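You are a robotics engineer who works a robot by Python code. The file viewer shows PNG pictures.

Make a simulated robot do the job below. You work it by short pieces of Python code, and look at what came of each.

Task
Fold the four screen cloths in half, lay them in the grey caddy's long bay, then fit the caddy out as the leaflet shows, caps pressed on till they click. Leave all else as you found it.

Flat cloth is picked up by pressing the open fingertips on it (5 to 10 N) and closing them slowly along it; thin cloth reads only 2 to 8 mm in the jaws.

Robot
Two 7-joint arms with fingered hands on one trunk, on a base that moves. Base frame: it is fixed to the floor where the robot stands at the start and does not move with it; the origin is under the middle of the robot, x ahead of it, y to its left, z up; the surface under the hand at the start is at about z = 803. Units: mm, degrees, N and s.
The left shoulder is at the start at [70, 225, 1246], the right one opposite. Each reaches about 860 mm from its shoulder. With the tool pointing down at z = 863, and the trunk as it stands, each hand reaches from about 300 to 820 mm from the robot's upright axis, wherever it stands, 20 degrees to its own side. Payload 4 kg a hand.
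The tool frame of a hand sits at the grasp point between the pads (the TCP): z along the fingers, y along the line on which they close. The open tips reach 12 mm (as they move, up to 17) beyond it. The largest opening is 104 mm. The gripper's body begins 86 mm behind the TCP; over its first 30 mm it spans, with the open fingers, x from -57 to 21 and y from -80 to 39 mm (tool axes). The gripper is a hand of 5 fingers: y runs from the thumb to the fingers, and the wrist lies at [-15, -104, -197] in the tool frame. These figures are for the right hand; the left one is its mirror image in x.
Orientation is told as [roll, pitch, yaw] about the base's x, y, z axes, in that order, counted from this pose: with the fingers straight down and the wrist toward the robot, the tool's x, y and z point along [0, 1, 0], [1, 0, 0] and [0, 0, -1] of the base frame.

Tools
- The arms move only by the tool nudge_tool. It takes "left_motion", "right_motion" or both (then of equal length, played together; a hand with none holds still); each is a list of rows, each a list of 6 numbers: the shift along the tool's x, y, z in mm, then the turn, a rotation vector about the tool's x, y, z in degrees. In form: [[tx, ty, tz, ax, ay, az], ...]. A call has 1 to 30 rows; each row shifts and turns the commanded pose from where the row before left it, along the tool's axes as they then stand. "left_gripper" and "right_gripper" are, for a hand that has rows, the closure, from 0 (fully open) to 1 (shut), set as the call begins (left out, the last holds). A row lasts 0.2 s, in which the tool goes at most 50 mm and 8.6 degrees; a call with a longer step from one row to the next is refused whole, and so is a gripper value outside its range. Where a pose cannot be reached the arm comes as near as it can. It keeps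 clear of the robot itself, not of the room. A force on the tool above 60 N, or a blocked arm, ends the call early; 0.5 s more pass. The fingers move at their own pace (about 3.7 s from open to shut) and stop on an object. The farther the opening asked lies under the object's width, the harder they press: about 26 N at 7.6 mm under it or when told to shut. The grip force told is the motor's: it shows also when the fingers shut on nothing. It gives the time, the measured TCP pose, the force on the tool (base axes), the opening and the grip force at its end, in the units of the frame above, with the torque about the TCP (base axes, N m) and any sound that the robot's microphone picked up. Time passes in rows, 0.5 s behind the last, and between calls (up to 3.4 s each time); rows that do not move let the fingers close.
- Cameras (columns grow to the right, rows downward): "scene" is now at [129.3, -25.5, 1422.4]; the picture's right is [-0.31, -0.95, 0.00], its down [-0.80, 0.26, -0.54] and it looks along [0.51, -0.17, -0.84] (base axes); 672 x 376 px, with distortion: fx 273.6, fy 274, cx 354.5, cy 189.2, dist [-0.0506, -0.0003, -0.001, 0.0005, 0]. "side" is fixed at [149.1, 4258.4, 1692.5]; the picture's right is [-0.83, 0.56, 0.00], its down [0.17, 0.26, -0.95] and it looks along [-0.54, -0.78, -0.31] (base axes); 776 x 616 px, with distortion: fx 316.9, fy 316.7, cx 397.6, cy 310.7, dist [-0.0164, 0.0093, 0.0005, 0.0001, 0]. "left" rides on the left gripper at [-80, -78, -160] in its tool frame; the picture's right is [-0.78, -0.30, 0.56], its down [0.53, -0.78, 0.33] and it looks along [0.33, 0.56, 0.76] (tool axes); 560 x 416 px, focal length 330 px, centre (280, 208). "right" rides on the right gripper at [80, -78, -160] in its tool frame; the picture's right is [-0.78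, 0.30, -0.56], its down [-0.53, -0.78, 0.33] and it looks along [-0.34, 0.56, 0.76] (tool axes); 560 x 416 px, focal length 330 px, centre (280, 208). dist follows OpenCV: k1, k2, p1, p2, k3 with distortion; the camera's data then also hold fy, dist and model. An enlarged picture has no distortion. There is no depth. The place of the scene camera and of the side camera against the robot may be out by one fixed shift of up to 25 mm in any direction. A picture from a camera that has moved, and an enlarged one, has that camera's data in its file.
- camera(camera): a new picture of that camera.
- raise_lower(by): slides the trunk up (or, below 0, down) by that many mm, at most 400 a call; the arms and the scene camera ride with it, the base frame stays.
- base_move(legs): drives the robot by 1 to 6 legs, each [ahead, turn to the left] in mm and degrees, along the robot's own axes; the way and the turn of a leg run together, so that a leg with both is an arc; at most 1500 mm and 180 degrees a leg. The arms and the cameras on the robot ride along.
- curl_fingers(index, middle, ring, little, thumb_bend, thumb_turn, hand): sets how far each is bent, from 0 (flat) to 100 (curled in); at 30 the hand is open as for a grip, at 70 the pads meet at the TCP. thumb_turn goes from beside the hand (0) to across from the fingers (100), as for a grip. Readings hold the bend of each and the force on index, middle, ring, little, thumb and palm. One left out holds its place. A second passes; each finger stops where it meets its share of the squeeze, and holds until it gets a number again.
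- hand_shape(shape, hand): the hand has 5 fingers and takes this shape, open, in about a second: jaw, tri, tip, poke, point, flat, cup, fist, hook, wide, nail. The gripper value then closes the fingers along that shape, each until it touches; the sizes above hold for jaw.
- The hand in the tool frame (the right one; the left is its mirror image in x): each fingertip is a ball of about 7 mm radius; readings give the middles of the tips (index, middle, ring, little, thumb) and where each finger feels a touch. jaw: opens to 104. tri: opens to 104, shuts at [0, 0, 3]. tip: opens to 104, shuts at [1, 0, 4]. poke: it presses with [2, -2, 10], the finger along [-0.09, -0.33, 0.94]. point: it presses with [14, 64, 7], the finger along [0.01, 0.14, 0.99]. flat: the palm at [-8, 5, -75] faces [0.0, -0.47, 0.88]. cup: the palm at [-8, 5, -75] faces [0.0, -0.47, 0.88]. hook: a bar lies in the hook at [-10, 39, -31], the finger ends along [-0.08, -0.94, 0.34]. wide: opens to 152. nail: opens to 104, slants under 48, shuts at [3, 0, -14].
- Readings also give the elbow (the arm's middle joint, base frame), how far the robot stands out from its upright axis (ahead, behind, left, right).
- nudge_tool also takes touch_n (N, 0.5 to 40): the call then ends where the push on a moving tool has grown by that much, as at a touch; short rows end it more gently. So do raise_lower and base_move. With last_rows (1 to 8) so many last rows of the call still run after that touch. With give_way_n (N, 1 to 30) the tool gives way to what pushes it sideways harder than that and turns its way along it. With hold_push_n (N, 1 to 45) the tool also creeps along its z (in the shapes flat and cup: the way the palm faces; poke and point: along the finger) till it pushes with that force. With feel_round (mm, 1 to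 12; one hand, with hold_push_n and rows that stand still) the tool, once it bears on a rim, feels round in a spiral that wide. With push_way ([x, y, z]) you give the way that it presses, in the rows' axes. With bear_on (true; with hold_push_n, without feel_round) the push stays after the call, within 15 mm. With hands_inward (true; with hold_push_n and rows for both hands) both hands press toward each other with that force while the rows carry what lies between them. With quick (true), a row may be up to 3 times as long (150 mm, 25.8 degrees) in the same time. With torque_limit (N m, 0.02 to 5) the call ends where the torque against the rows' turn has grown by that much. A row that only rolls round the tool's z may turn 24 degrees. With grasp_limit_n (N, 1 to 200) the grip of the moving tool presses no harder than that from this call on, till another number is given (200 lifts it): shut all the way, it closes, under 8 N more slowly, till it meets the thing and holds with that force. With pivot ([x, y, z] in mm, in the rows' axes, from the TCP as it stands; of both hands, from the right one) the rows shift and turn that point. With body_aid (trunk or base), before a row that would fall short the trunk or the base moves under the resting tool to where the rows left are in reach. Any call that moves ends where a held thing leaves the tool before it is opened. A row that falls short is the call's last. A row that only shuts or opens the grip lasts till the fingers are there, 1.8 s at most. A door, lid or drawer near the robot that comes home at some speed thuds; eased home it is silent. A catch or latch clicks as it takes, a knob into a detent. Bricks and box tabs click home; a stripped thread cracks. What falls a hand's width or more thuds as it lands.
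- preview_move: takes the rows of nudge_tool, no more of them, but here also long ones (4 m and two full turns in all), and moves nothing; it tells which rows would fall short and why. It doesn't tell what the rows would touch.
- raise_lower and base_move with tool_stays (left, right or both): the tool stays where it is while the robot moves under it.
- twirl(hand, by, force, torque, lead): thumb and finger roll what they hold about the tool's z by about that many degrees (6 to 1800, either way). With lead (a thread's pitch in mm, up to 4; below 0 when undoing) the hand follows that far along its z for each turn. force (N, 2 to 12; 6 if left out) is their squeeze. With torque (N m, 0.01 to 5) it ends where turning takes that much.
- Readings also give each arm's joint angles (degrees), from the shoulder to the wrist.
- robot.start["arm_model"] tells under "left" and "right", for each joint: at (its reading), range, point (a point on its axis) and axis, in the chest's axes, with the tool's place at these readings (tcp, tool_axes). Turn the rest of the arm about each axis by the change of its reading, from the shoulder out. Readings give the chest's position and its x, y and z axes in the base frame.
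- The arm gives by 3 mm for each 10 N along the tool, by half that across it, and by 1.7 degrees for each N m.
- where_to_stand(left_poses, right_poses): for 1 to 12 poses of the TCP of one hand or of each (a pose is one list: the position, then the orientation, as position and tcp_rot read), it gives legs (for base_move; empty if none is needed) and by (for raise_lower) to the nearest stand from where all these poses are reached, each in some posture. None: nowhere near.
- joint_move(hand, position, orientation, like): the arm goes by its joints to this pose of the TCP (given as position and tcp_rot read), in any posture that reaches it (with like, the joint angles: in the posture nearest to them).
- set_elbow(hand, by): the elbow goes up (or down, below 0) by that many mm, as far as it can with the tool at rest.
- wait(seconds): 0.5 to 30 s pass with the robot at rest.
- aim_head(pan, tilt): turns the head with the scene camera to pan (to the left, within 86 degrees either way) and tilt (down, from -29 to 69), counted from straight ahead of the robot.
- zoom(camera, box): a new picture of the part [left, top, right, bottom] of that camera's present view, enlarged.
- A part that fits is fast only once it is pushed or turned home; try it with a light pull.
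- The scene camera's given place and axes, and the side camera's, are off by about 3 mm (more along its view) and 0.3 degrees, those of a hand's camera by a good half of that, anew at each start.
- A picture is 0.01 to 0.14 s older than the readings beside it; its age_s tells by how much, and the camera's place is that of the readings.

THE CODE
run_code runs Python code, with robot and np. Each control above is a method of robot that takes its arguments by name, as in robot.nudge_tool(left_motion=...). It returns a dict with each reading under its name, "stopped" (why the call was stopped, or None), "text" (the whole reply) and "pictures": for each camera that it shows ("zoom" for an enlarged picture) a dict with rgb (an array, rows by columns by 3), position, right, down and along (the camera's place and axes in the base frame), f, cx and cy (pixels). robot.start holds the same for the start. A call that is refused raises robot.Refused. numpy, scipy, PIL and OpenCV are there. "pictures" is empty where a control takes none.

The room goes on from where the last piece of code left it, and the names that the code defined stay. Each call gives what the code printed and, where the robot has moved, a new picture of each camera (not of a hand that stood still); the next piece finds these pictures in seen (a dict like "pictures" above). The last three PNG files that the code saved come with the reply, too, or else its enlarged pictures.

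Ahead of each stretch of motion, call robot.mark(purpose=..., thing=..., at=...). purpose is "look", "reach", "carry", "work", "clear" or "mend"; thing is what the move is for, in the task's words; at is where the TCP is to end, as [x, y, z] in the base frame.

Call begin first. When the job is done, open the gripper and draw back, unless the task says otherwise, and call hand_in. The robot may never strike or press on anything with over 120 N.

Request:
begin()

```text
The code runs in /workdir/runs/start0.
time: 0.0
left_position: [370.3, 460.6, 991.2]
left_tcp_rot: [0.0, 0.0, 0.0]
left_force: [0.0, 0.0, 0.0]
left_moment: [0.0, 0.0, 0.0]
left_grip_width: 103.7
left_finger_force: 0.0
left_shape: jaw
left_bend: [30.0, 30.0, 30.0, 30.0, 30.0, 97.0]
left_finger forces: [0.0, 0.1, 0.0, 0.0, 0.0, 0.1]
left_fingertips: [[-6.1, 58.2, 2.7], [11.1, 59.6, 3.6], [27.5, 59.9, 0.2], [43.3, 56.9, -18.5], [0.1, -58.7, 1.5]]
left_joint angles: [-18.3, 41.5, 43.4, 126.8, 57.0, -89.1, -0.8]
left_elbow: [9.0, 454.0, 1015.0]
right_position: [464.1, -290.6, 1014.0]
right_tcp_rot: [0.0, 0.1, -0.1]
right_force: [0.0, 0.0, 0.0]
right_moment: [0.0, 0.0, 0.0]
right_grip_width: 103.7
right_finger_force: 0.0
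right_shape: jaw
right_bend: [30.0, 30.0, 30.0, 30.0, 30.0, 97.0]
right_finger forces: [0.0, 0.1, 0.0, 0.1, 0.0, 0.0]
right_fingertips: [[5.8, 57.9, 2.8], [-11.3, 59.1, 4.3], [-27.9, 59.2, -0.2], [-42.6, 57.0, -18.5], [-0.2, -59.1, 2.1]]
right_joint angles: [52.3, 75.1, -55.8, 131.0, 51.2, -72.2, 56.7]
right_elbow: [156.9, -540.0, 1193.0]
trunk travel left (down, up): [-741.0, 199.0]
robot x, y, heading: [-1.5, 1.7, 0.3]
stands out: [540.0, 270.0, 530.0, 610.0]
chest position: [0.1, 0.1, 1245.7]
chest axes: [[1.0, 0.0, -0.0001], [0.0, 1.0, 0.0], [0.0001, 0.0, 1.0]]
head pan, tilt: [-17.9, 57.2]
at 0 s; pictures: scene, right, left, side
```

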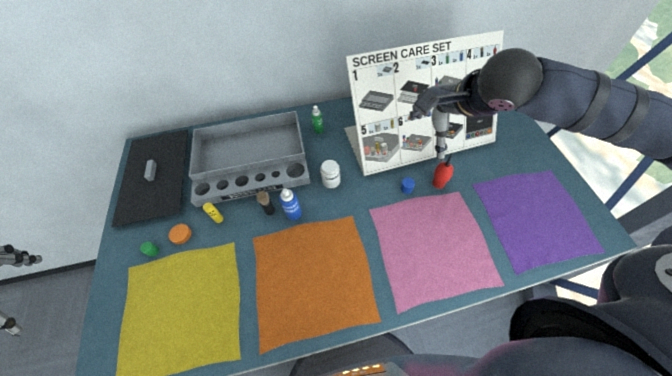

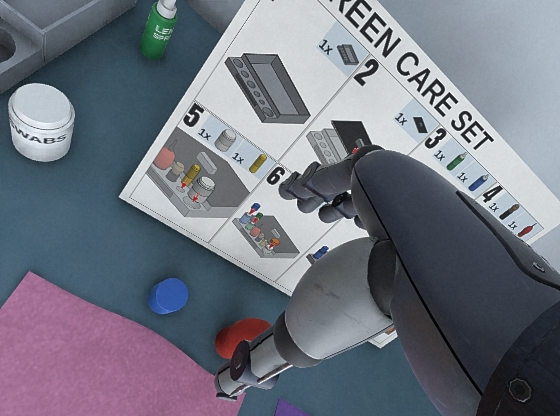

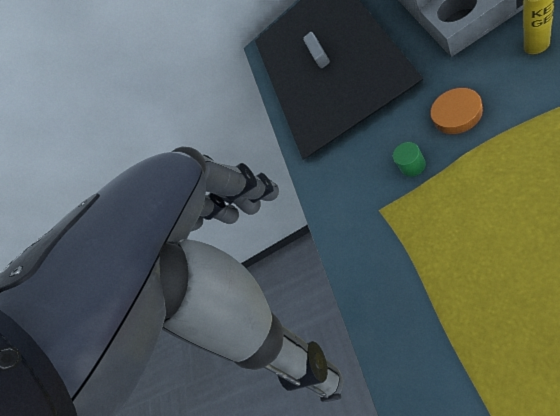

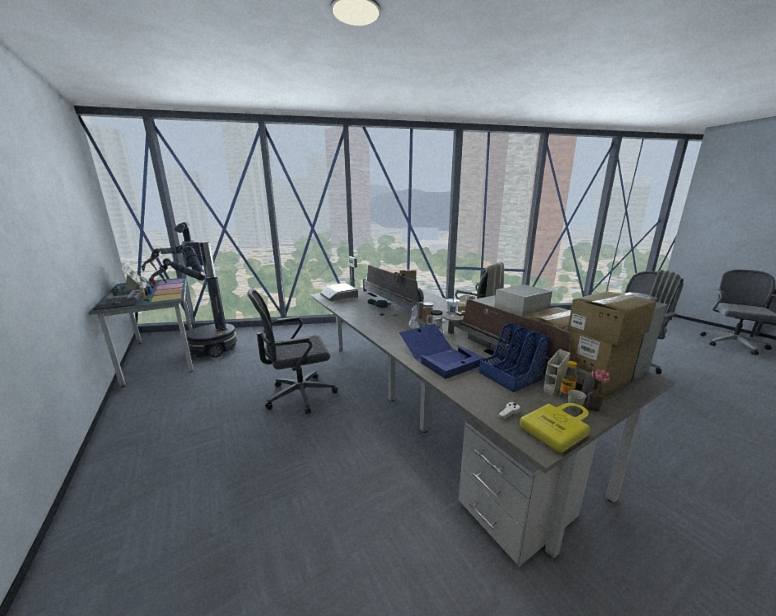

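```python
from PIL import Image
import json
print({k:(v if k!='pictures' else list(v.keys())) for k,v in robot.start.items() if k not in('text',)})
def save(p,name,scale=1):
    im=Image.fromarray(p['rgb'].astype(np.uint8))
    if scale!=1: im=im.resize((int(im.width*scale),int(im.height*scale)),Image.LANCZOS)
    im.save(name)
r=robot.zoom(camera='scene',box=[335,25,515,185]); z1=r['pictures']['zoom']; save(z1,'a.png')
print({k:v for k,v in z1.items() if k!='rgb'}, z1['rgb'].shape)
r=robot.zoom(camera='scene',box=[100,95,350,265]); z2=r['pictures']['zoom']; save(z2,'b.png')
r=robot.zoom(camera='right',box=[110,0,400,290]); z3=r['pictures']['zoom']; save(z3,'c.png')
```

```text
{'stopped': None, 'time': 0.0, 'left_position': [370.3, 460.6, 991.2], 'left_tcp_rot': [0.0, 0.0, 0.0], 'left_force': [0.0, 0.0, 0.0], 'left_moment': [0.0, 0.0, 0.0], 'left_grip_width': 103.7, 'left_finger_force': 0.0, 'left_shape': 'jaw', 'left_bend': [30.0, 30.0, 30.0, 30.0, 30.0, 97.0], 'left_finger forces': [0.0, 0.1, 0.0, 0.0, 0.0, 0.1], 'left_fingertips': [[-6.1, 58.2, 2.7], [11.1, 59.6, 3.6], [27.5, 59.9, 0.2], [43.3, 56.9, -18.5], [0.1, -58.7, 1.5]], 'left_joint angles': [-18.3, 41.5, 43.4, 126.8, 57.0, -89.1, -0.8], 'left_elbow': [9.0, 454.0, 1015.0], 'right_position': [464.1, -290.6, 1014.0], 'right_tcp_rot': [0.0, 0.1, -0.1], 'right_force': [0.0, 0.0, 0.0], 'right_moment': [0.0, 0.0, 0.0], 'right_grip_width': 103.7, 'right_finger_force': 0.0, 'right_shape': 'jaw', 'right_bend': [30.0, 30.0, 30.0, 30.0, 30.0, 97.0], 'right_finger forces': [0.0, 0.1, 0.0, 0.1, 0.0, 0.0], 'right_fingertips': [[5.8, 57.9, 2.8], [-11.3, 59.1, 4.3], [-27.9, 59.2, -0.2], [-42.6, 57.0, -18.5], [-0.2, -59.1, 2.1]], 'right_joint angles': [52.3, 75.1, -55.8, 131.0, 51.2, -72.2, 56.7], 'right_elbow': [156.9, -540.0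, 1193.0], 'trunk travel left (down, up)': [-741.0, 199.0], 'robot x, y, heading': [-1.5, 1.7, 0.3], 'stands out': [540.0, 270.0, 530.0, 610.0], 'chest position': [0.1, 0.1, 1245.7], 'chest axes': [[1.0, 0.0, -0.0001], [0.0, 1.0, 0.0], [0.0001, 0.0, 1.0]], 'head pan, tilt': [-17.9, 57.2], 'pictures': ['scene', 'right', 'left', 'side'], 'arm_model': {'left': {'at': [-18.32, 41.52, 43.36, 126.77, 57.0, -89.07, -0.85], 'range': [[-66.0, 170.0], [-23.0, 147.0], [-147.0, 147.0], [2.0, 144.0], [-164.0, 164.0], [-115.0, 115.0], [-172.0, 172.0]], 'point': [[69.9, 155.0, 0.1], [69.9, 225.0, 0.1], [46.6, 290.6, -70.3], [8.9, 454.0, -230.4], [95.3, 472.3, -181.0], [265.7, 475.4, -56.9], [298.8, 475.4, -100.8]], 'axis': [[0.0, -1.0, 0.0], [0.9494, 0.0, -0.3142], [0.2352, -0.6629, 0.7108], [0.5003, -0.5444, -0.6733], [-0.8083, -0.0149, -0.5886], [0.0122, -0.9999, 0.0087], [-0.6017, -0.0004, 0.7987]], 'slides': [False, False, False, False, False, False, False], 'tcp': [370.1, 460.5, -254.2], 'tool_axes': [[-0.0004, 1.0, 0.0002], [1.0, 0.0004, -0.0001], [-0.0001, 0.0002, -1.0]]}, 'right': {'at': [52.26, 75.1, -55.79, 130.95, 51.24, -72.2, 56.66], 'range': [[-66.0, 170.0], [-23.0, 147.0], [-147.0, 147.0], [2.0, 144.0], [-164.0, 164.0], [-115.0, 115.0], [-172.0, 172.0]], 'point': [[69.9, -155.0, 0.1], [69.9, -225.0, 0.1], [90.0, -320.7, -15.5], [156.5, -539.7, -52.7], [232.3, -472.7, -48.8], [359.6, -305.3, -34.1], [392.6, -305.5, -78.1]], 'axis': [[0.0, -1.0, 0.0], [-0.6119, 0.0, -0.7909], [0.2033, -0.9664, -0.1573], [0.0764, -0.1446, 0.9865], [0.6039, 0.794, 0.0696], [0.6664, -0.5509, 0.5023], [0.6009, -0.002, -0.7993]], 'slides': [False, False, False, False, False, False, False], 'tcp': [463.8, -290.7, -231.5], 'tool_axes': [[0.0025, 1.0, -0.0006], [1.0, -0.0025, -0.0011], [-0.0011, -0.0006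, -1.0]]}}}
{'position': array([ 129.3,  -25.5, 1422.4]), 'right': array([-3.079e-01, -9.514e-01,  1.000e-04]), 'down': array([-0.8001,  0.2589, -0.5411]), 'along': array([ 0.5148, -0.1667, -0.8409]), 'f': 623.0, 'cx': 169.0, 'cy': 386.9, 'age_s': 0.127} (378, 672, 3)
at 0 s; pictures: a.png, b.png, c.png
```

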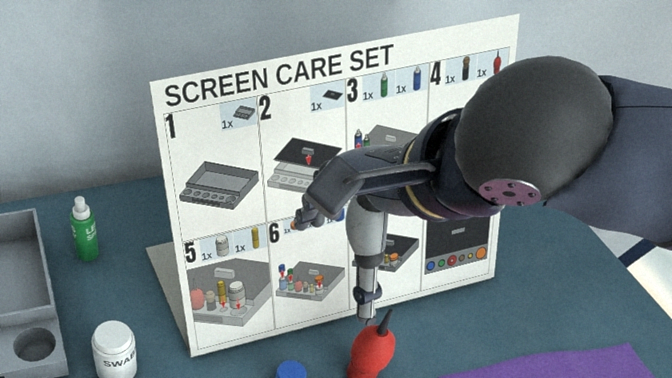

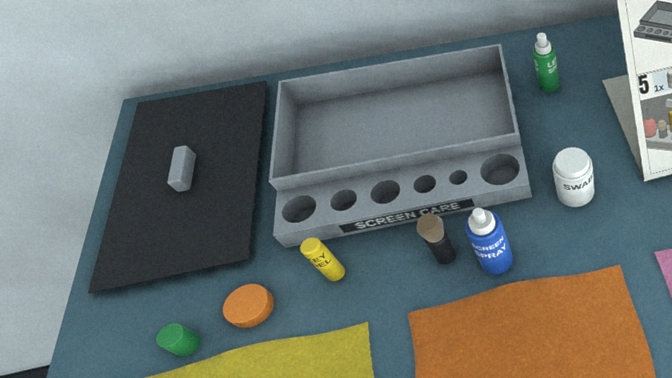

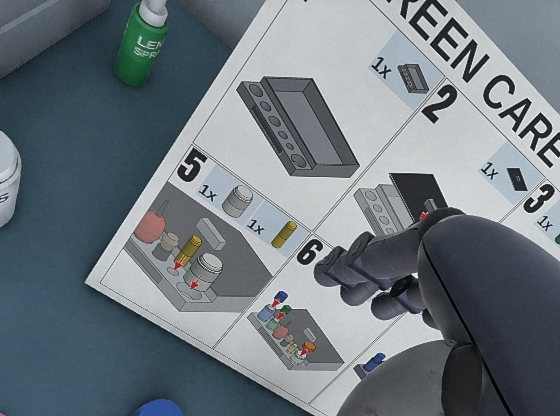

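```python
import cv2, pickle
from scipy.spatial.transform import Rotation as Rot
np.set_printoptions(precision=1,suppress=True,linewidth=200)
def ray(p,u,v):
    f=p['f']; fy=p.get('fy',f)
    x=(u-p['cx'])/f; y=(v-p['cy'])/fy
    if 'dist' in p and p['dist'] is not None:
        K=np.array([[f,0,p['cx']],[0,fy,p['cy']],[0,0,1.]])
        q=cv2.undistortPointsIter(np.array([[[u,v]]],float),K,np.array(p['dist'],float),None,None,(3,50,1e-9)) if hasattr(cv2,'undistortPointsIter') else cv2.undistortPoints(np.array([[[u,v]]],float),K,np.array(p['dist'],float))
        x,y=q[0,0]
    d=np.array(p['along'])+x*np.array(p['right'])+y*np.array(p['down'])
    return np.array(p['position'],float),d/np.linalg.norm(d)
def onz(p,u,v,z=803):
    o,d=ray(p,u,v); return o+d*(z-o[2])/d[2]
def proj(p,P):
    P=np.atleast_2d(np.array(P,float))-np.array(p['position'])
    x=P@np.array(p['right']);y=P@np.array(p['down']);z=P@np.array(p['along'])
    x=x/z;y=y/z
    if 'dist' in p and p['dist'] is not None:
        k1,k2,p1,p2,k3=p['dist']; r2=x*x+y*y; k=1+k1*r2+k2*r2**2+k3*r2**3
        x,y=x*k+2*p1*x*y+p2*(r2+2*x*x), y*k+p1*(r2+2*y*y)+2*p2*x*y
    return np.stack([x*p['f']+p['cx'],y*p.get('fy',p['f'])+p['cy']],1)
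def tri(obs):
    A=np.zeros((3,3));b=np.zeros(3);rs=[]
    for p,u,v in obs:
        o,d=ray(p,u,v);M=np.eye(3)-np.outer(d,d);A+=M;b+=M@o;rs.append((o,M))
    X=np.linalg.solve(A,b)
    return X,[round(float(np.linalg.norm(M@(X-o))),1) for o,M in rs]
def Z(cam,box,name=None,scale=1):
    p=robot.zoom(camera=cam,box=box)['pictures']['zoom']
    if name: save(p,name,scale)
    return p
def ortho(p,z,x0,x1,y0,y1,s=1.0,name=None,grid=50):
    # top view: up = +x, left = +y
    xs=np.arange(x1,x0,-1/s); ys=np.arange(y1,y0,-1/s)
    X,Y=np.meshgrid(xs,ys,indexing='ij')
    uv=proj(p,np.stack([X.ravel(),Y.ravel(),np.full(X.size,z)],1)).astype(np.float32)
    im=cv2.remap(p['rgb'].astype(np.uint8),uv[:,0].reshape(X.shape),uv[:,1].reshape(X.shape),cv2.INTER_CUBIC)
    im=np.ascontiguousarray(im)
    if grid:
        ov=im.copy()
        for x in range(int(np.ceil(x0/grid)*grid),int(x1),grid):
            r=int(round((x1-x)*s)); cv2.line(ov,(0,r),(im.shape[1],r),(255,255,255),1); cv2.putText(im,str(x),(2,r-2),0,0.4,(255,255,0),1);cv2.putText(ov,str(x),(2,r-2),0,0.4,(255,255,0),1)
        for y in range(int(np.ceil(y0/grid)*grid),int(y1),grid):
            c=int(round((y1-y)*s)); cv2.line(ov,(c,0),(c,im.shape[0]),(255,255,255),1); cv2.putText(im,str(y),(c+2,12),0,0.4,(255,255,0),1);cv2.putText(ov,str(y),(c+2,12),0,0.4,(255,255,0),1)
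        im=cv2.addWeighted(im,0.72,ov,0.28,0)
    if name: Image.fromarray(im).save(name)
    return im
S0=robot.start['pictures']
for k,p in S0.items(): print(k,{a:b for a,b in p.items() if a!='rgb'})
ortho(S0['scene'],803,200,900,-720,420,s=1.2,name='a.png')
ortho(S0['left'],803,250,800,100,500,s=1.5,name='b.png')
ortho(S0['right'],803,350,900,-500,0,s=1.5,name='c.png')
```

```text
scene {'position': array([ 129.3,  -25.5, 1422.4]), 'right': array([-0.3, -1. ,  0. ]), 'down': array([-0.8,  0.3, -0.5]), 'along': array([ 0.5, -0.2, -0.8]), 'f': 273.6, 'cx': 354.5, 'cy': 189.2, 'fy': 274.0, 'dist': array([-0.1, -0. , -0. ,  0. ,  0. ]), 'model': 'radial', 'age_s': 0.127}
right {'position': array([ 385.7, -211.1, 1174.5]), 'right': array([ 0.3, -0.8,  0.6]), 'down': array([-0.8, -0.5, -0.3]), 'along': array([ 0.6, -0.3, -0.8]), 'f': 330.4, 'cx': 280.0, 'cy': 208.0, 'age_s': 0.1}
left {'position': array([ 292.3,  380.1, 1151.1]), 'right': array([-0.3, -0.8, -0.6]), 'down': array([-0.8,  0.5, -0.3]), 'along': array([ 0.6,  0.3, -0.8]), 'f': 330.4, 'cx': 280.0, 'cy': 208.0, 'age_s': 0.122}
side {'position': array([ 149.1, 4258.4, 1692.5]), 'right': array([-0.8,  0.6,  0. ]), 'down': array([ 0.2,  0.3, -1. ]), 'along': array([-0.5, -0.8, -0.3]), 'f': 316.9, 'cx': 397.6, 'cy': 310.7, 'fy': 316.7, 'dist': array([-0.,  0.,  0.,  0.,  0.]), 'model': 'radial', 'age_s': 0.13}
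at 0 s; pictures: a.png, b.png, c.png
```

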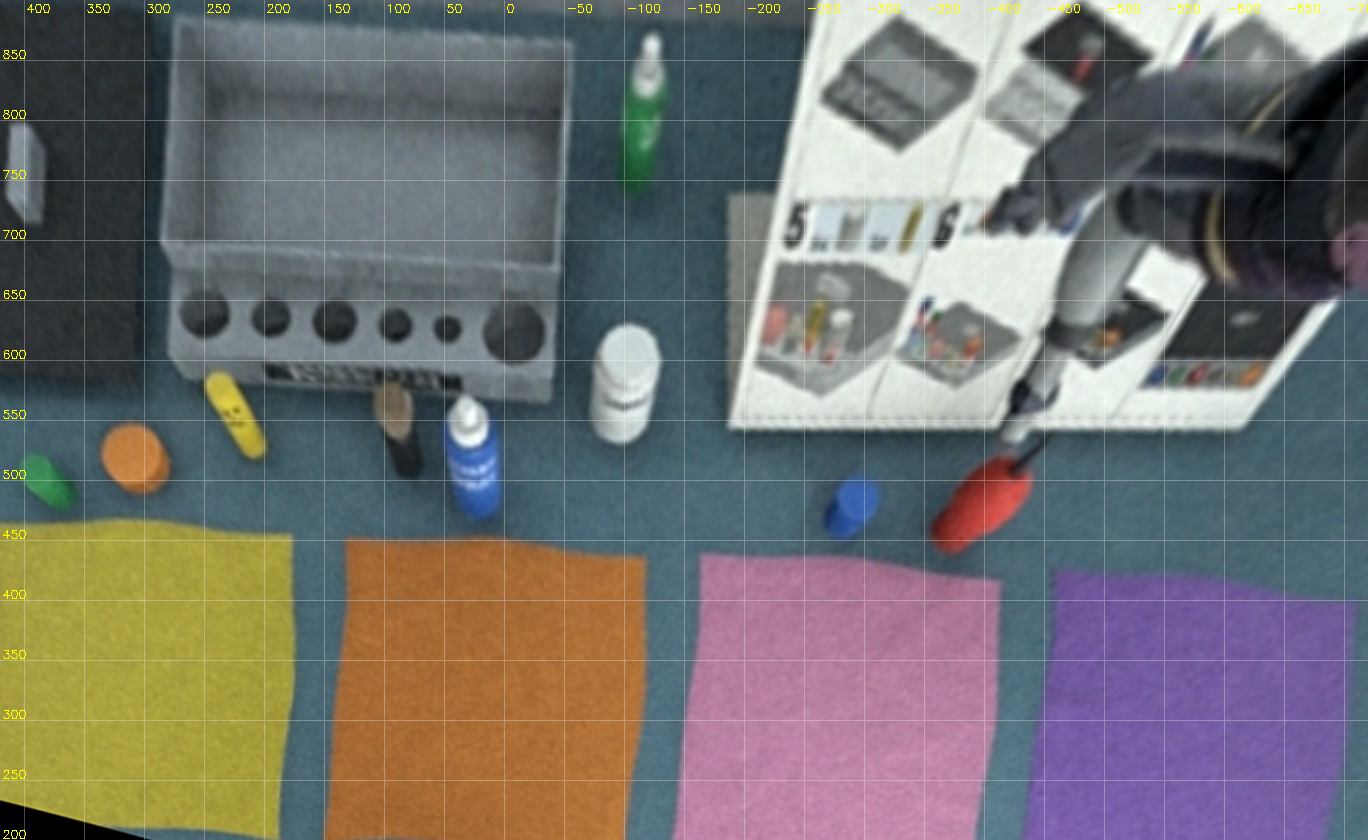

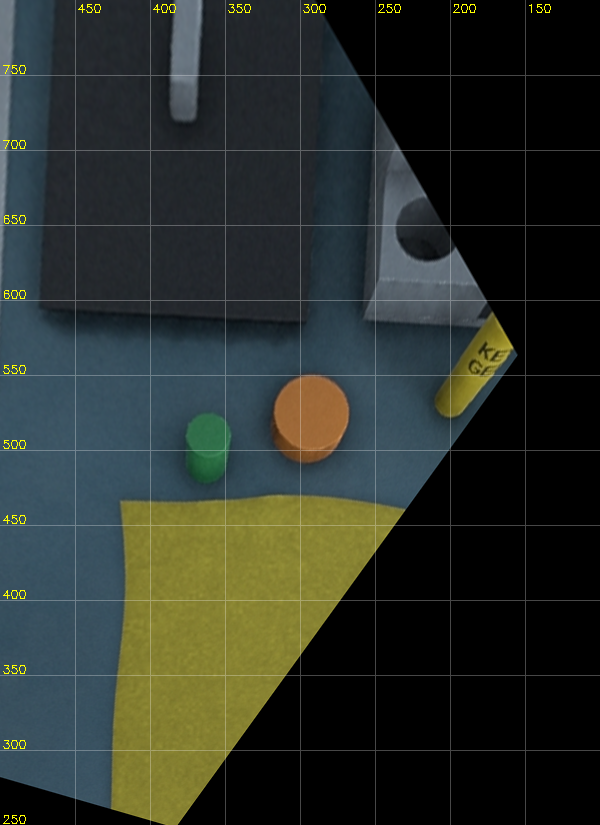

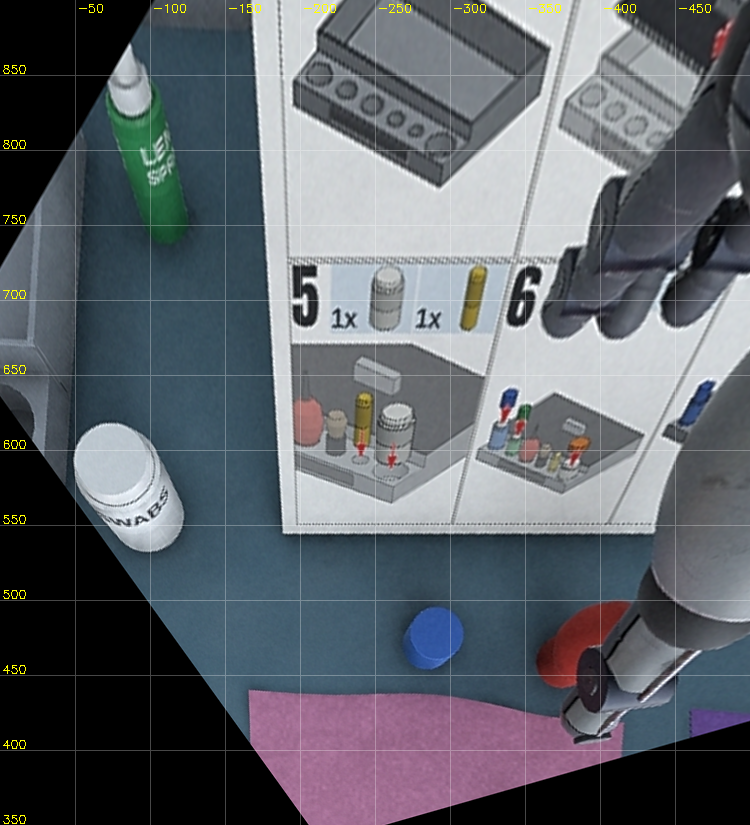

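```python
ortho(S0['scene'],803,100,950,-780,520,s=1.0,name='a.png')
Z('side',[60,200,260,380],'b.png')
zc=Z('scene',[175,100,325,215],'c.png',2)
```

```text
at 0 s; pictures: a.png, b.png, c.png
```

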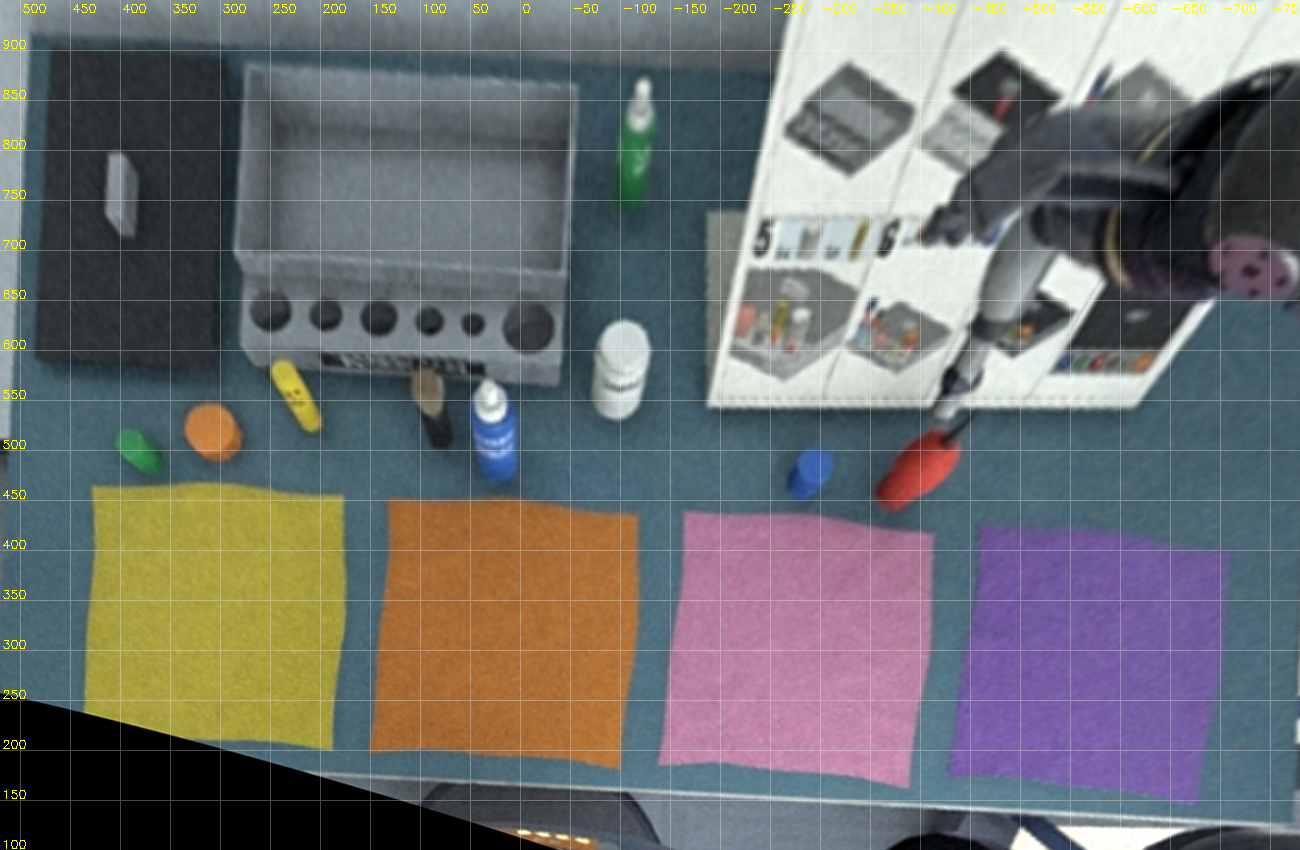

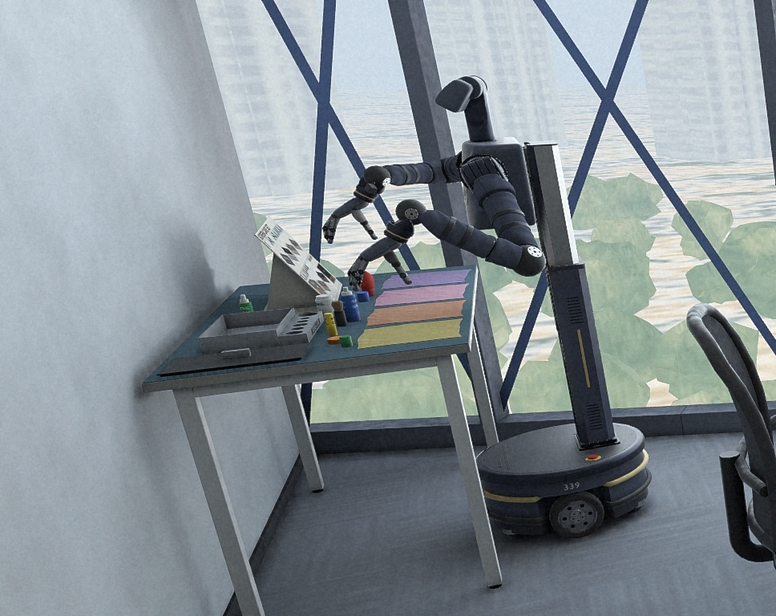

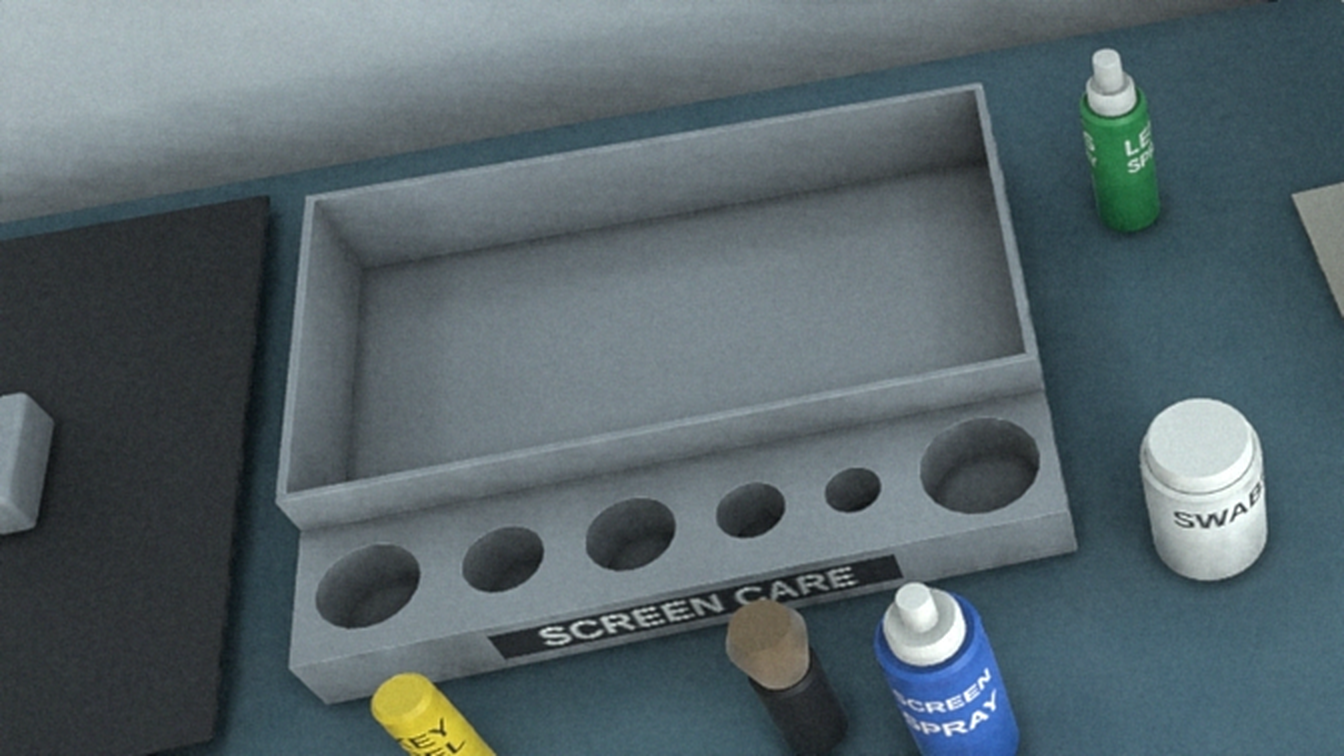

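```python
def vheight(p,top,bot,z0=803):
    B=onz(p,*bot,z0); o,d=ray(p,*top)
    t=np.dot(B[:2]-o[:2],d[:2])/np.dot(d[:2],d[:2]); T=o+t*d
    return B,T
h=lambda u,v:(u/2,v/2)
print('front left',vheight(zc,h(291,668),h(327,703)))
print('front right',vheight(zc,h(1071,511),h(1077,550)))
for zb in (831,833,835):
    print('step L',vheight(zc,h(277,498),h(299,530),zb),'R',vheight(zc,h(1034,357),h(1043,391),zb))
print('inner far-left',vheight(zc,h(316,202),h(362,268),807))
for z in (858,863):
    print(z,[onz(zc,*h(*q),z) for q in [(306,195),(982,83),(1034,357),(277,498)]])
    print('  inner',[onz(zc,*h(*q),z) for q in [(316,202),(975,91),(1025,352),(288,492)]])
# cloth masks in top view
zL=Z('scene',[100,200,390,376]); zR=Z('scene',[360,160,620,320])
def cloths(p,x0,x1,y0,y1,z=805):
    im=ortho(p,z,x0,x1,y0,y1,s=1,grid=0); hsv=cv2.cvtColor(cv2.GaussianBlur(im,(5,5),0),cv2.COLOR_RGB2HSV)
    out={}
    for n,(a,b,smin) in dict(yellow=(22,36,110),orange=(6,19,110),pink=(150,172,50),purple=(125,145,80)).items():
        m=((hsv[...,0]>=a)&(hsv[...,0]<=b)&(hsv[...,1]>smin)&(hsv[...,2]>70)).astype(np.uint8)
        cs,_=cv2.findContours(m,cv2.RETR_EXTERNAL,cv2.CHAIN_APPROX_NONE)
        if not cs: continue
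        c=max(cs,key=cv2.contourArea)
        if cv2.contourArea(c)<8000: continue
        P=np.stack([x1-c[:,0,1],y1-c[:,0,0]],1).astype(float); M=cv2.moments(c); cen=np.array([x1-M['m01']/M['m00'],y1-M['m10']/M['m00']])
        cor=[P[np.argmax(P@np.array(d))] for d in [(1,1),(1,-1),(-1,-1),(-1,1)]]
        out[n]=dict(cen=cen,cor=np.array(cor),area=cv2.contourArea(c),P=P)
    return out
for p in (S0['scene'],zL,zR):
    for n,c in cloths(p,120,480,-760,480).items(): print(n,c['cen'],c['cor'].tolist(),c['area'])
```

```text
front left (array([582.9, 264.7, 803. ]), array([582.9, 264.8, 831.2]))
front right (array([562.5, -39.9, 803. ]), array([562.5, -41.3, 831.3]))
step L (array([650.9, 262.2, 831. ]), array([651.8, 260.6, 851.7])) R (array([628.6, -43.9, 831. ]), array([628.6, -43.6, 853.7]))
step L (array([649.1, 261.2, 833. ]), array([650. , 259.6, 853.6])) R (array([626.9, -43.9, 833. ]), array([626.9, -43.5, 855.6]))
step L (array([647.3, 260.2, 835. ]), array([648.2, 258.6, 855.5])) R (array([625.2, -43.8, 835. ]), array([625.2, -43.5, 857.6]))
inner far-left (array([821.3, 246. , 807. ]), array([821.2, 246.2, 850.2]))
858 [array([817.7, 246.7, 858. ]), array([796.8, -55.8, 858. ]), array([624.9, -43.4, 858. ]), array([645.9, 257.4, 858. ])]
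  inner [array([811.8, 242.4, 858. ]), array([792.4, -51.6, 858. ]), array([628.7, -40.4, 858. ]), array([647.7, 253.3, 858. ])]
863 [array([811.6, 244.3, 863. ]), array([790.9, -55.5, 863. ]), array([620.5, -43.3, 863. ]), array([641.4, 254.9, 863. ])]
  inner [array([805.7, 240.1, 863. ]), array([786.5, -51.3, 863. ]), array([624.3, -40.3, 863. ]), array([643.1, 250.8, 863. ])]
yellow [336.8 302.5] [[459.0, 423.0], [448.0, 179.0], [203.0, 190.0], [237.0, 433.0]] 59795.0
orange [319.6  13.5] [[448.0, 128.0], [432.0, -114.0], [184.0, -96.0], [200.0, 148.0]] 61259.0
pink [ 304.2 -277.9] [[434.0, -166.0], [412.0, -409.0], [166.0, -383.0], [188.0, -141.0]] 60964.5
purple [ 288.3 -568.6] [[421.0, -460.0], [393.0, -704.0], [148.0, -670.0], [176.0, -429.0]] 60495.5
yellow [335.5 302.5] [[460.0, 424.0], [451.0, 178.0], [200.0, 190.0], [233.0, 433.0]] 60982.5
orange [318.6  12.9] [[448.0, 129.0], [431.0, -117.0], [182.0, -98.0], [198.0, 149.0]] 61839.0
pink [ 339.1 -189.9] [[436.0, -166.0], [433.0, -264.0], [186.0, -156.0], [186.0, -139.0]] 13777.0
orange [284.4 -84.5] [[433.0, -105.0], [431.0, -117.0], [182.0, -99.0], [192.0, -31.0]] 10781.0
pink [ 303.2 -278.2] [[436.0, -166.0], [413.0, -411.0], [163.0, -385.0], [185.0, -139.0]] 61899.0
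purple [ 287.3 -569.1] [[422.0, -460.0], [394.0, -706.0], [145.0, -672.0], [173.0, -427.0]] 61672.5
at 0 s; pictures: 007_zoom.png, 008_zoom.png
```

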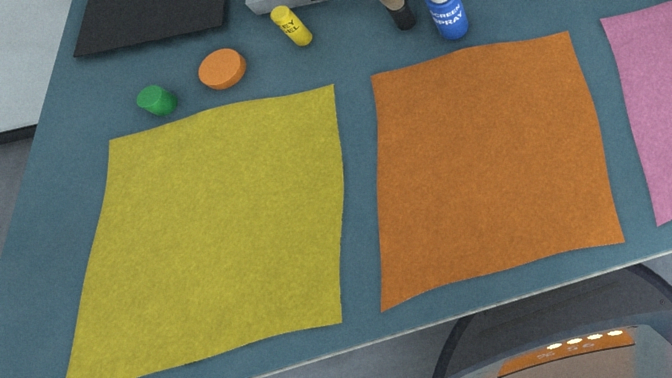

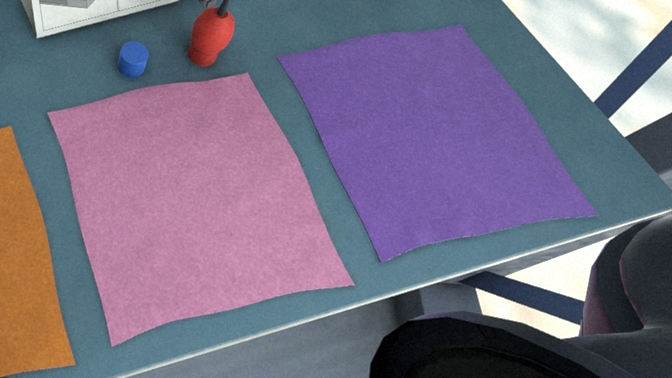

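```python
from scipy.spatial.transform import Slerp
from scipy.interpolate import CubicSpline, PchipInterpolator
R0=np.array([[0,1,0],[1,0,0],[0,0,-1.]]).T
def RM(rpy): return Rot.from_euler('xyz',rpy,degrees=True).as_matrix()@R0
def RPY(R): return Rot.from_matrix(R@R0.T).as_euler('xyz',degrees=True)
ST=dict(robot.start)
def upd(r):
    for k,v in r.items():
        if k not in('pictures','text'): ST[k]=v
    return r
def cur(h): return np.array(ST[h+'_position'],float),RM(ST[h+'_tcp_rot'])
def torows(poses):
    rows=[]
    for (p0,Ra),(p1,Rb) in zip(poses[:-1],poses[1:]):
        rows.append([float(x) for x in list(Ra.T@(p1-p0))+list(Rot.from_matrix(Ra.T@Rb).as_rotvec(degrees=True))])
    return rows
def asR(o): 
    o=np.array(o,float); return o if o.shape==(3,3) else RM(o)
def plan(wps,v=40,w=7.5,ease=True,start=None):
    # wps: {hand:[(pos,ori),...]}, same count for both; smooth path through them
    H=list(wps); W={h:[(start[h] if start else cur(h))]+[(np.array(p,float),asR(o)) for p,o in wps[h]] for h in H}
    n=len(W[H[0]]); d=[0]
    for i in range(1,n):
        c=max(max(np.linalg.norm(W[h][i][0]-W[h][i-1][0])/v,np.degrees(Rot.from_matrix(W[h][i-1][1].T@W[h][i][1]).magnitude())/w) for h in H)
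        d.append(d[-1]+max(c,1e-3))
    d=np.array(d); F={h:(PchipInterpolator(d,np.array([q[0] for q in W[h]])),Slerp(d,Rot.from_matrix([q[1] for q in W[h]]))) for h in H}
    N=max(1,int(np.ceil(d[-1]))+(2 if ease and d[-1]>1.5 else 0))
    while True:
        st=np.ones(N)
        if ease and N>=4: st[0]=st[-1]=0.35; st[1]=min(st[1],0.75); st[-2]=min(st[-2],0.75)
        s=np.clip(np.concatenate([[0],np.cumsum(st)])/st.sum()*d[-1],0,d[-1])
        out={h:torows([(F[h][0](t),F[h][1](t).as_matrix()) for t in s]) for h in H}
        if all(np.linalg.norm(r[:3])<49.5 and np.linalg.norm(r[3:])<8.5 for h in H for r in out[h]): return out
        N+=1
def brief(r,hands=('left','right'),tips=False):
    print('t',r.get('time'),'stopped:',r.get('stopped'))
    for h in hands:
        print(' ',h,r.get(h+'_position'),r.get(h+'_tcp_rot'),'F',r.get(h+'_force'),'w',r.get(h+'_grip_width'),'gf',r.get(h+'_finger_force'),'ff',r.get(h+'_finger forces'))
        if tips: print('    tips',r.get(h+'_fingertips'),'q',r.get(h+'_joint angles'),'elb',r.get(h+'_elbow'))
    known=('time','left_','right_','trunk','robot x','stands out','chest','head pan','at ')
    for l in r['text'].split('\n'):
        if l.strip() and not l.startswith(known): print('  >',l)
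def run(rows,grip=None,quiet=False,tips=False,**kw):
    n=len(next(iter(rows.values()))); k=int(np.ceil(n/30)); m=int(np.ceil(n/k))
    for i in range(0,n,m):
        a={h+'_motion':rows[h][i:i+m] for h in rows}
        if grip is not None and i==0:
            for h in rows:
                g=grip.get(h) if isinstance(grip,dict) else grip
                if g is not None: a[h+'_gripper']=float(g)
        r=upd(robot.nudge_tool(**a,**kw))
        if r.get('stopped'): break
    if not quiet: brief(r,list(rows),tips)
    return r
def go(wps,v=40,w=7.5,grip=None,ease=True,**kw): return run(plan(wps,v,w,ease),grip,**kw)
def prev(wps,show=True):
    a={h+'_motion':torows([cur(h)]+[(np.array(p,float),asR(o)) for p,o in wps[h]]) for h in wps}
    r=robot.preview_move(**a)
    if show: print(r['text'])
    return r
def pair(c,psi,half=82,a=15,roll=7,pitch=0):
    # both hands on a line through c, across the heading psi
    Rz=Rot.from_euler('z',psi,degrees=True).as_matrix(); Ry=Rot.from_euler('y',pitch,degrees=True).as_matrix(); out={}
    for h,s in (('left',1),('right',-1)):
        out[h]=(np.array(c,float)+Rz@np.array([0,s*half,0]),Rz@Ry@RM([-s*roll,0,-s*a]))
    return out
def seq(ps): return {h:[p[h] for p in ps] for h in ('left','right')}
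print(pair([323,10,900],-4)['right'][1]@np.array([80,-78,-160]))
for a,roll in [(0,0),(15,0),(15,7),(25,0),(25,7),(35,5)]:
    print('---',a,roll); prev(seq([pair([323,10,920],-4,82,a,roll),pair([323,10,818],-4,82,a,roll)]))
```

```text
[-88.   43.9 168.6]
--- 0 0
left hand would fall short: row 1, 2 (row 1: joint 4 at its end (1 is at the shoulder); short by 249.0 mm and 2.0 degrees; another posture of the arm reaches the last pose; with body_aid the robot looks for a place from which the rows are in reach)
right hand would fall short: row 1 (row 1: joint 4 at its end (1 is at the shoulder); short by 150.0 mm and 2.0 degrees; another posture of the arm reaches the last pose; with body_aid the robot looks for a place from which the rows are in reach)
left fingertips at the last pose, as now bent (base frame): [[386.0, 82.0, 815.0], [388.0, 99.0, 814.0], [391.0, 116.0, 818.0], [389.0, 131.0, 837.0], [270.0, 96.0, 816.0]]
right fingertips at the last pose, as now bent (base frame): [[376.0, -70.0, 815.0], [376.0, -87.0, 814.0], [374.0, -104.0, 818.0], [371.0, -119.0, 837.0], [259.0, -68.0, 816.0]]
--- 15 0
left hand would fall short: row 1, 2 (row 1: joint 4 at its end (1 is at the shoulder); short by 235.0 mm and 12.0 degrees; another posture of the arm reaches the last pose; with body_aid the robot looks for a place from which the rows are in reach)
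right hand would fall short: row 1, 2 (row 1: joint 4 at its end (1 is at the shoulder); short by 148.0 mm and 6.0 degrees; another posture of the arm reaches the last pose; with body_aid the robot looks for a place from which the rows are in reach)
left fingertips at the last pose, as now bent (base frame): [[382.0, 67.0, 815.0], [388.0, 83.0, 814.0], [395.0, 99.0, 818.0], [397.0, 114.0, 837.0], [273.0, 111.0, 816.0]]
right fingertips at the last pose, as now bent (base frame): [[373.0, -55.0, 815.0], [377.0, -71.0, 814.0], [381.0, -88.0, 818.0], [382.0, -103.0, 837.0], [260.0, -83.0, 816.0]]
--- 15 7
left hand would fall short: row 1, 2 (row 1: joint 4 at its end (1 is at the shoulder); short by 219.0 mm and 11.0 degrees; another posture of the arm reaches the last pose; with body_aid the robot looks for a place from which the rows are in reach)
right hand would fall short: row 1, 2 (row 1: joint 4 at its end (1 is at the shoulder); short by 141.0 mm and 7.0 degrees; another posture of the arm reaches the last pose; with body_aid the robot looks for a place from which the rows are in reach)
left fingertips at the last pose, as now bent (base frame): [[381.0, 67.0, 816.0], [388.0, 82.0, 813.0], [394.0, 99.0, 815.0], [397.0, 116.0, 832.0], [273.0, 111.0, 816.0]]
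right fingertips at the last pose, as now bent (base frame): [[373.0, -55.0, 816.0], [377.0, -71.0, 813.0], [381.0, -88.0, 815.0], [382.0, -105.0, 832.0], [259.0, -83.0, 816.0]]
--- 25 0
left hand would fall short: row 1, 2 (row 1: joint 4 at its end (1 is at the shoulder); short by 222.0 mm and 16.0 degrees; another posture of the arm reaches the last pose; with body_aid the robot looks for a place from which the rows are in reach)
right hand would fall short: row 1, 2 (row 1: joint 4 at its end (1 is at the shoulder); short by 140.0 mm and 11.0 degrees; another posture of the arm reaches the last pose; with body_aid the robot looks for a place from which the rows are in reach)
left fingertips at the last pose, as now bent (base frame): [[377.0, 58.0, 815.0], [386.0, 73.0, 814.0], [395.0, 87.0, 818.0], [399.0, 102.0, 837.0], [277.0, 120.0, 816.0]]
right fingertips at the last pose, as now bent (base frame): [[369.0, -46.0, 815.0], [376.0, -61.0, 814.0], [383.0, -77.0, 818.0], [386.0, -92.0, 837.0], [262.0, -93.0, 816.0]]
--- 25 7
left hand would fall short: row 1, 2 (row 1: joint 4 at its end (1 is at the shoulder); short by 200.0 mm and 16.0 degrees; another posture of the arm reaches the last pose; with body_aid the robot looks for a place from which the rows are in reach)
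right hand would fall short: row 1, 2 (row 1: joint 4 at its end (1 is at the shoulder); short by 129.0 mm and 10.0 degrees; another posture of the arm reaches the last pose; with body_aid the robot looks for a place from which the rows are in reach)
left fingertips at the last pose, as now bent (base frame): [[376.0, 58.0, 816.0], [385.0, 72.0, 813.0], [395.0, 87.0, 815.0], [400.0, 104.0, 832.0], [277.0, 120.0, 816.0]]
right fingertips at the last pose, as now bent (base frame): [[369.0, -45.0, 816.0], [376.0, -61.0, 813.0], [382.0, -77.0, 815.0], [387.0, -93.0, 832.0], [262.0, -93.0, 816.0]]
--- 35 5
left hand would fall short: row 1 (row 1: joint 4 at its end (1 is at the shoulder); short by 178.0 mm and 19.0 degrees; another posture of the arm reaches the last pose; with body_aid the robot looks for a place from which the rows are in reach)
right hand would fall short: row 1 (row 1: joint 4 at its end (1 is at the shoulder); short by 117.0 mm and 13.0 degrees; another posture of the arm reaches the last pose; with body_aid the robot looks for a place from which the rows are in reach)
left fingertips at the last pose, as now bent (base frame): [[370.0, 50.0, 816.0], [381.0, 63.0, 813.0], [393.0, 76.0, 816.0], [401.0, 91.0, 833.0], [283.0, 129.0, 816.0]]
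right fingertips at the last pose, as now bent (base frame): [[364.0, -37.0, 815.0], [373.0, -51.0, 813.0], [382.0, -65.0, 815.0], [389.0, -81.0, 833.0], [267.0, -102.0, 816.0]]
at 0 s; pictures: scene, side
```

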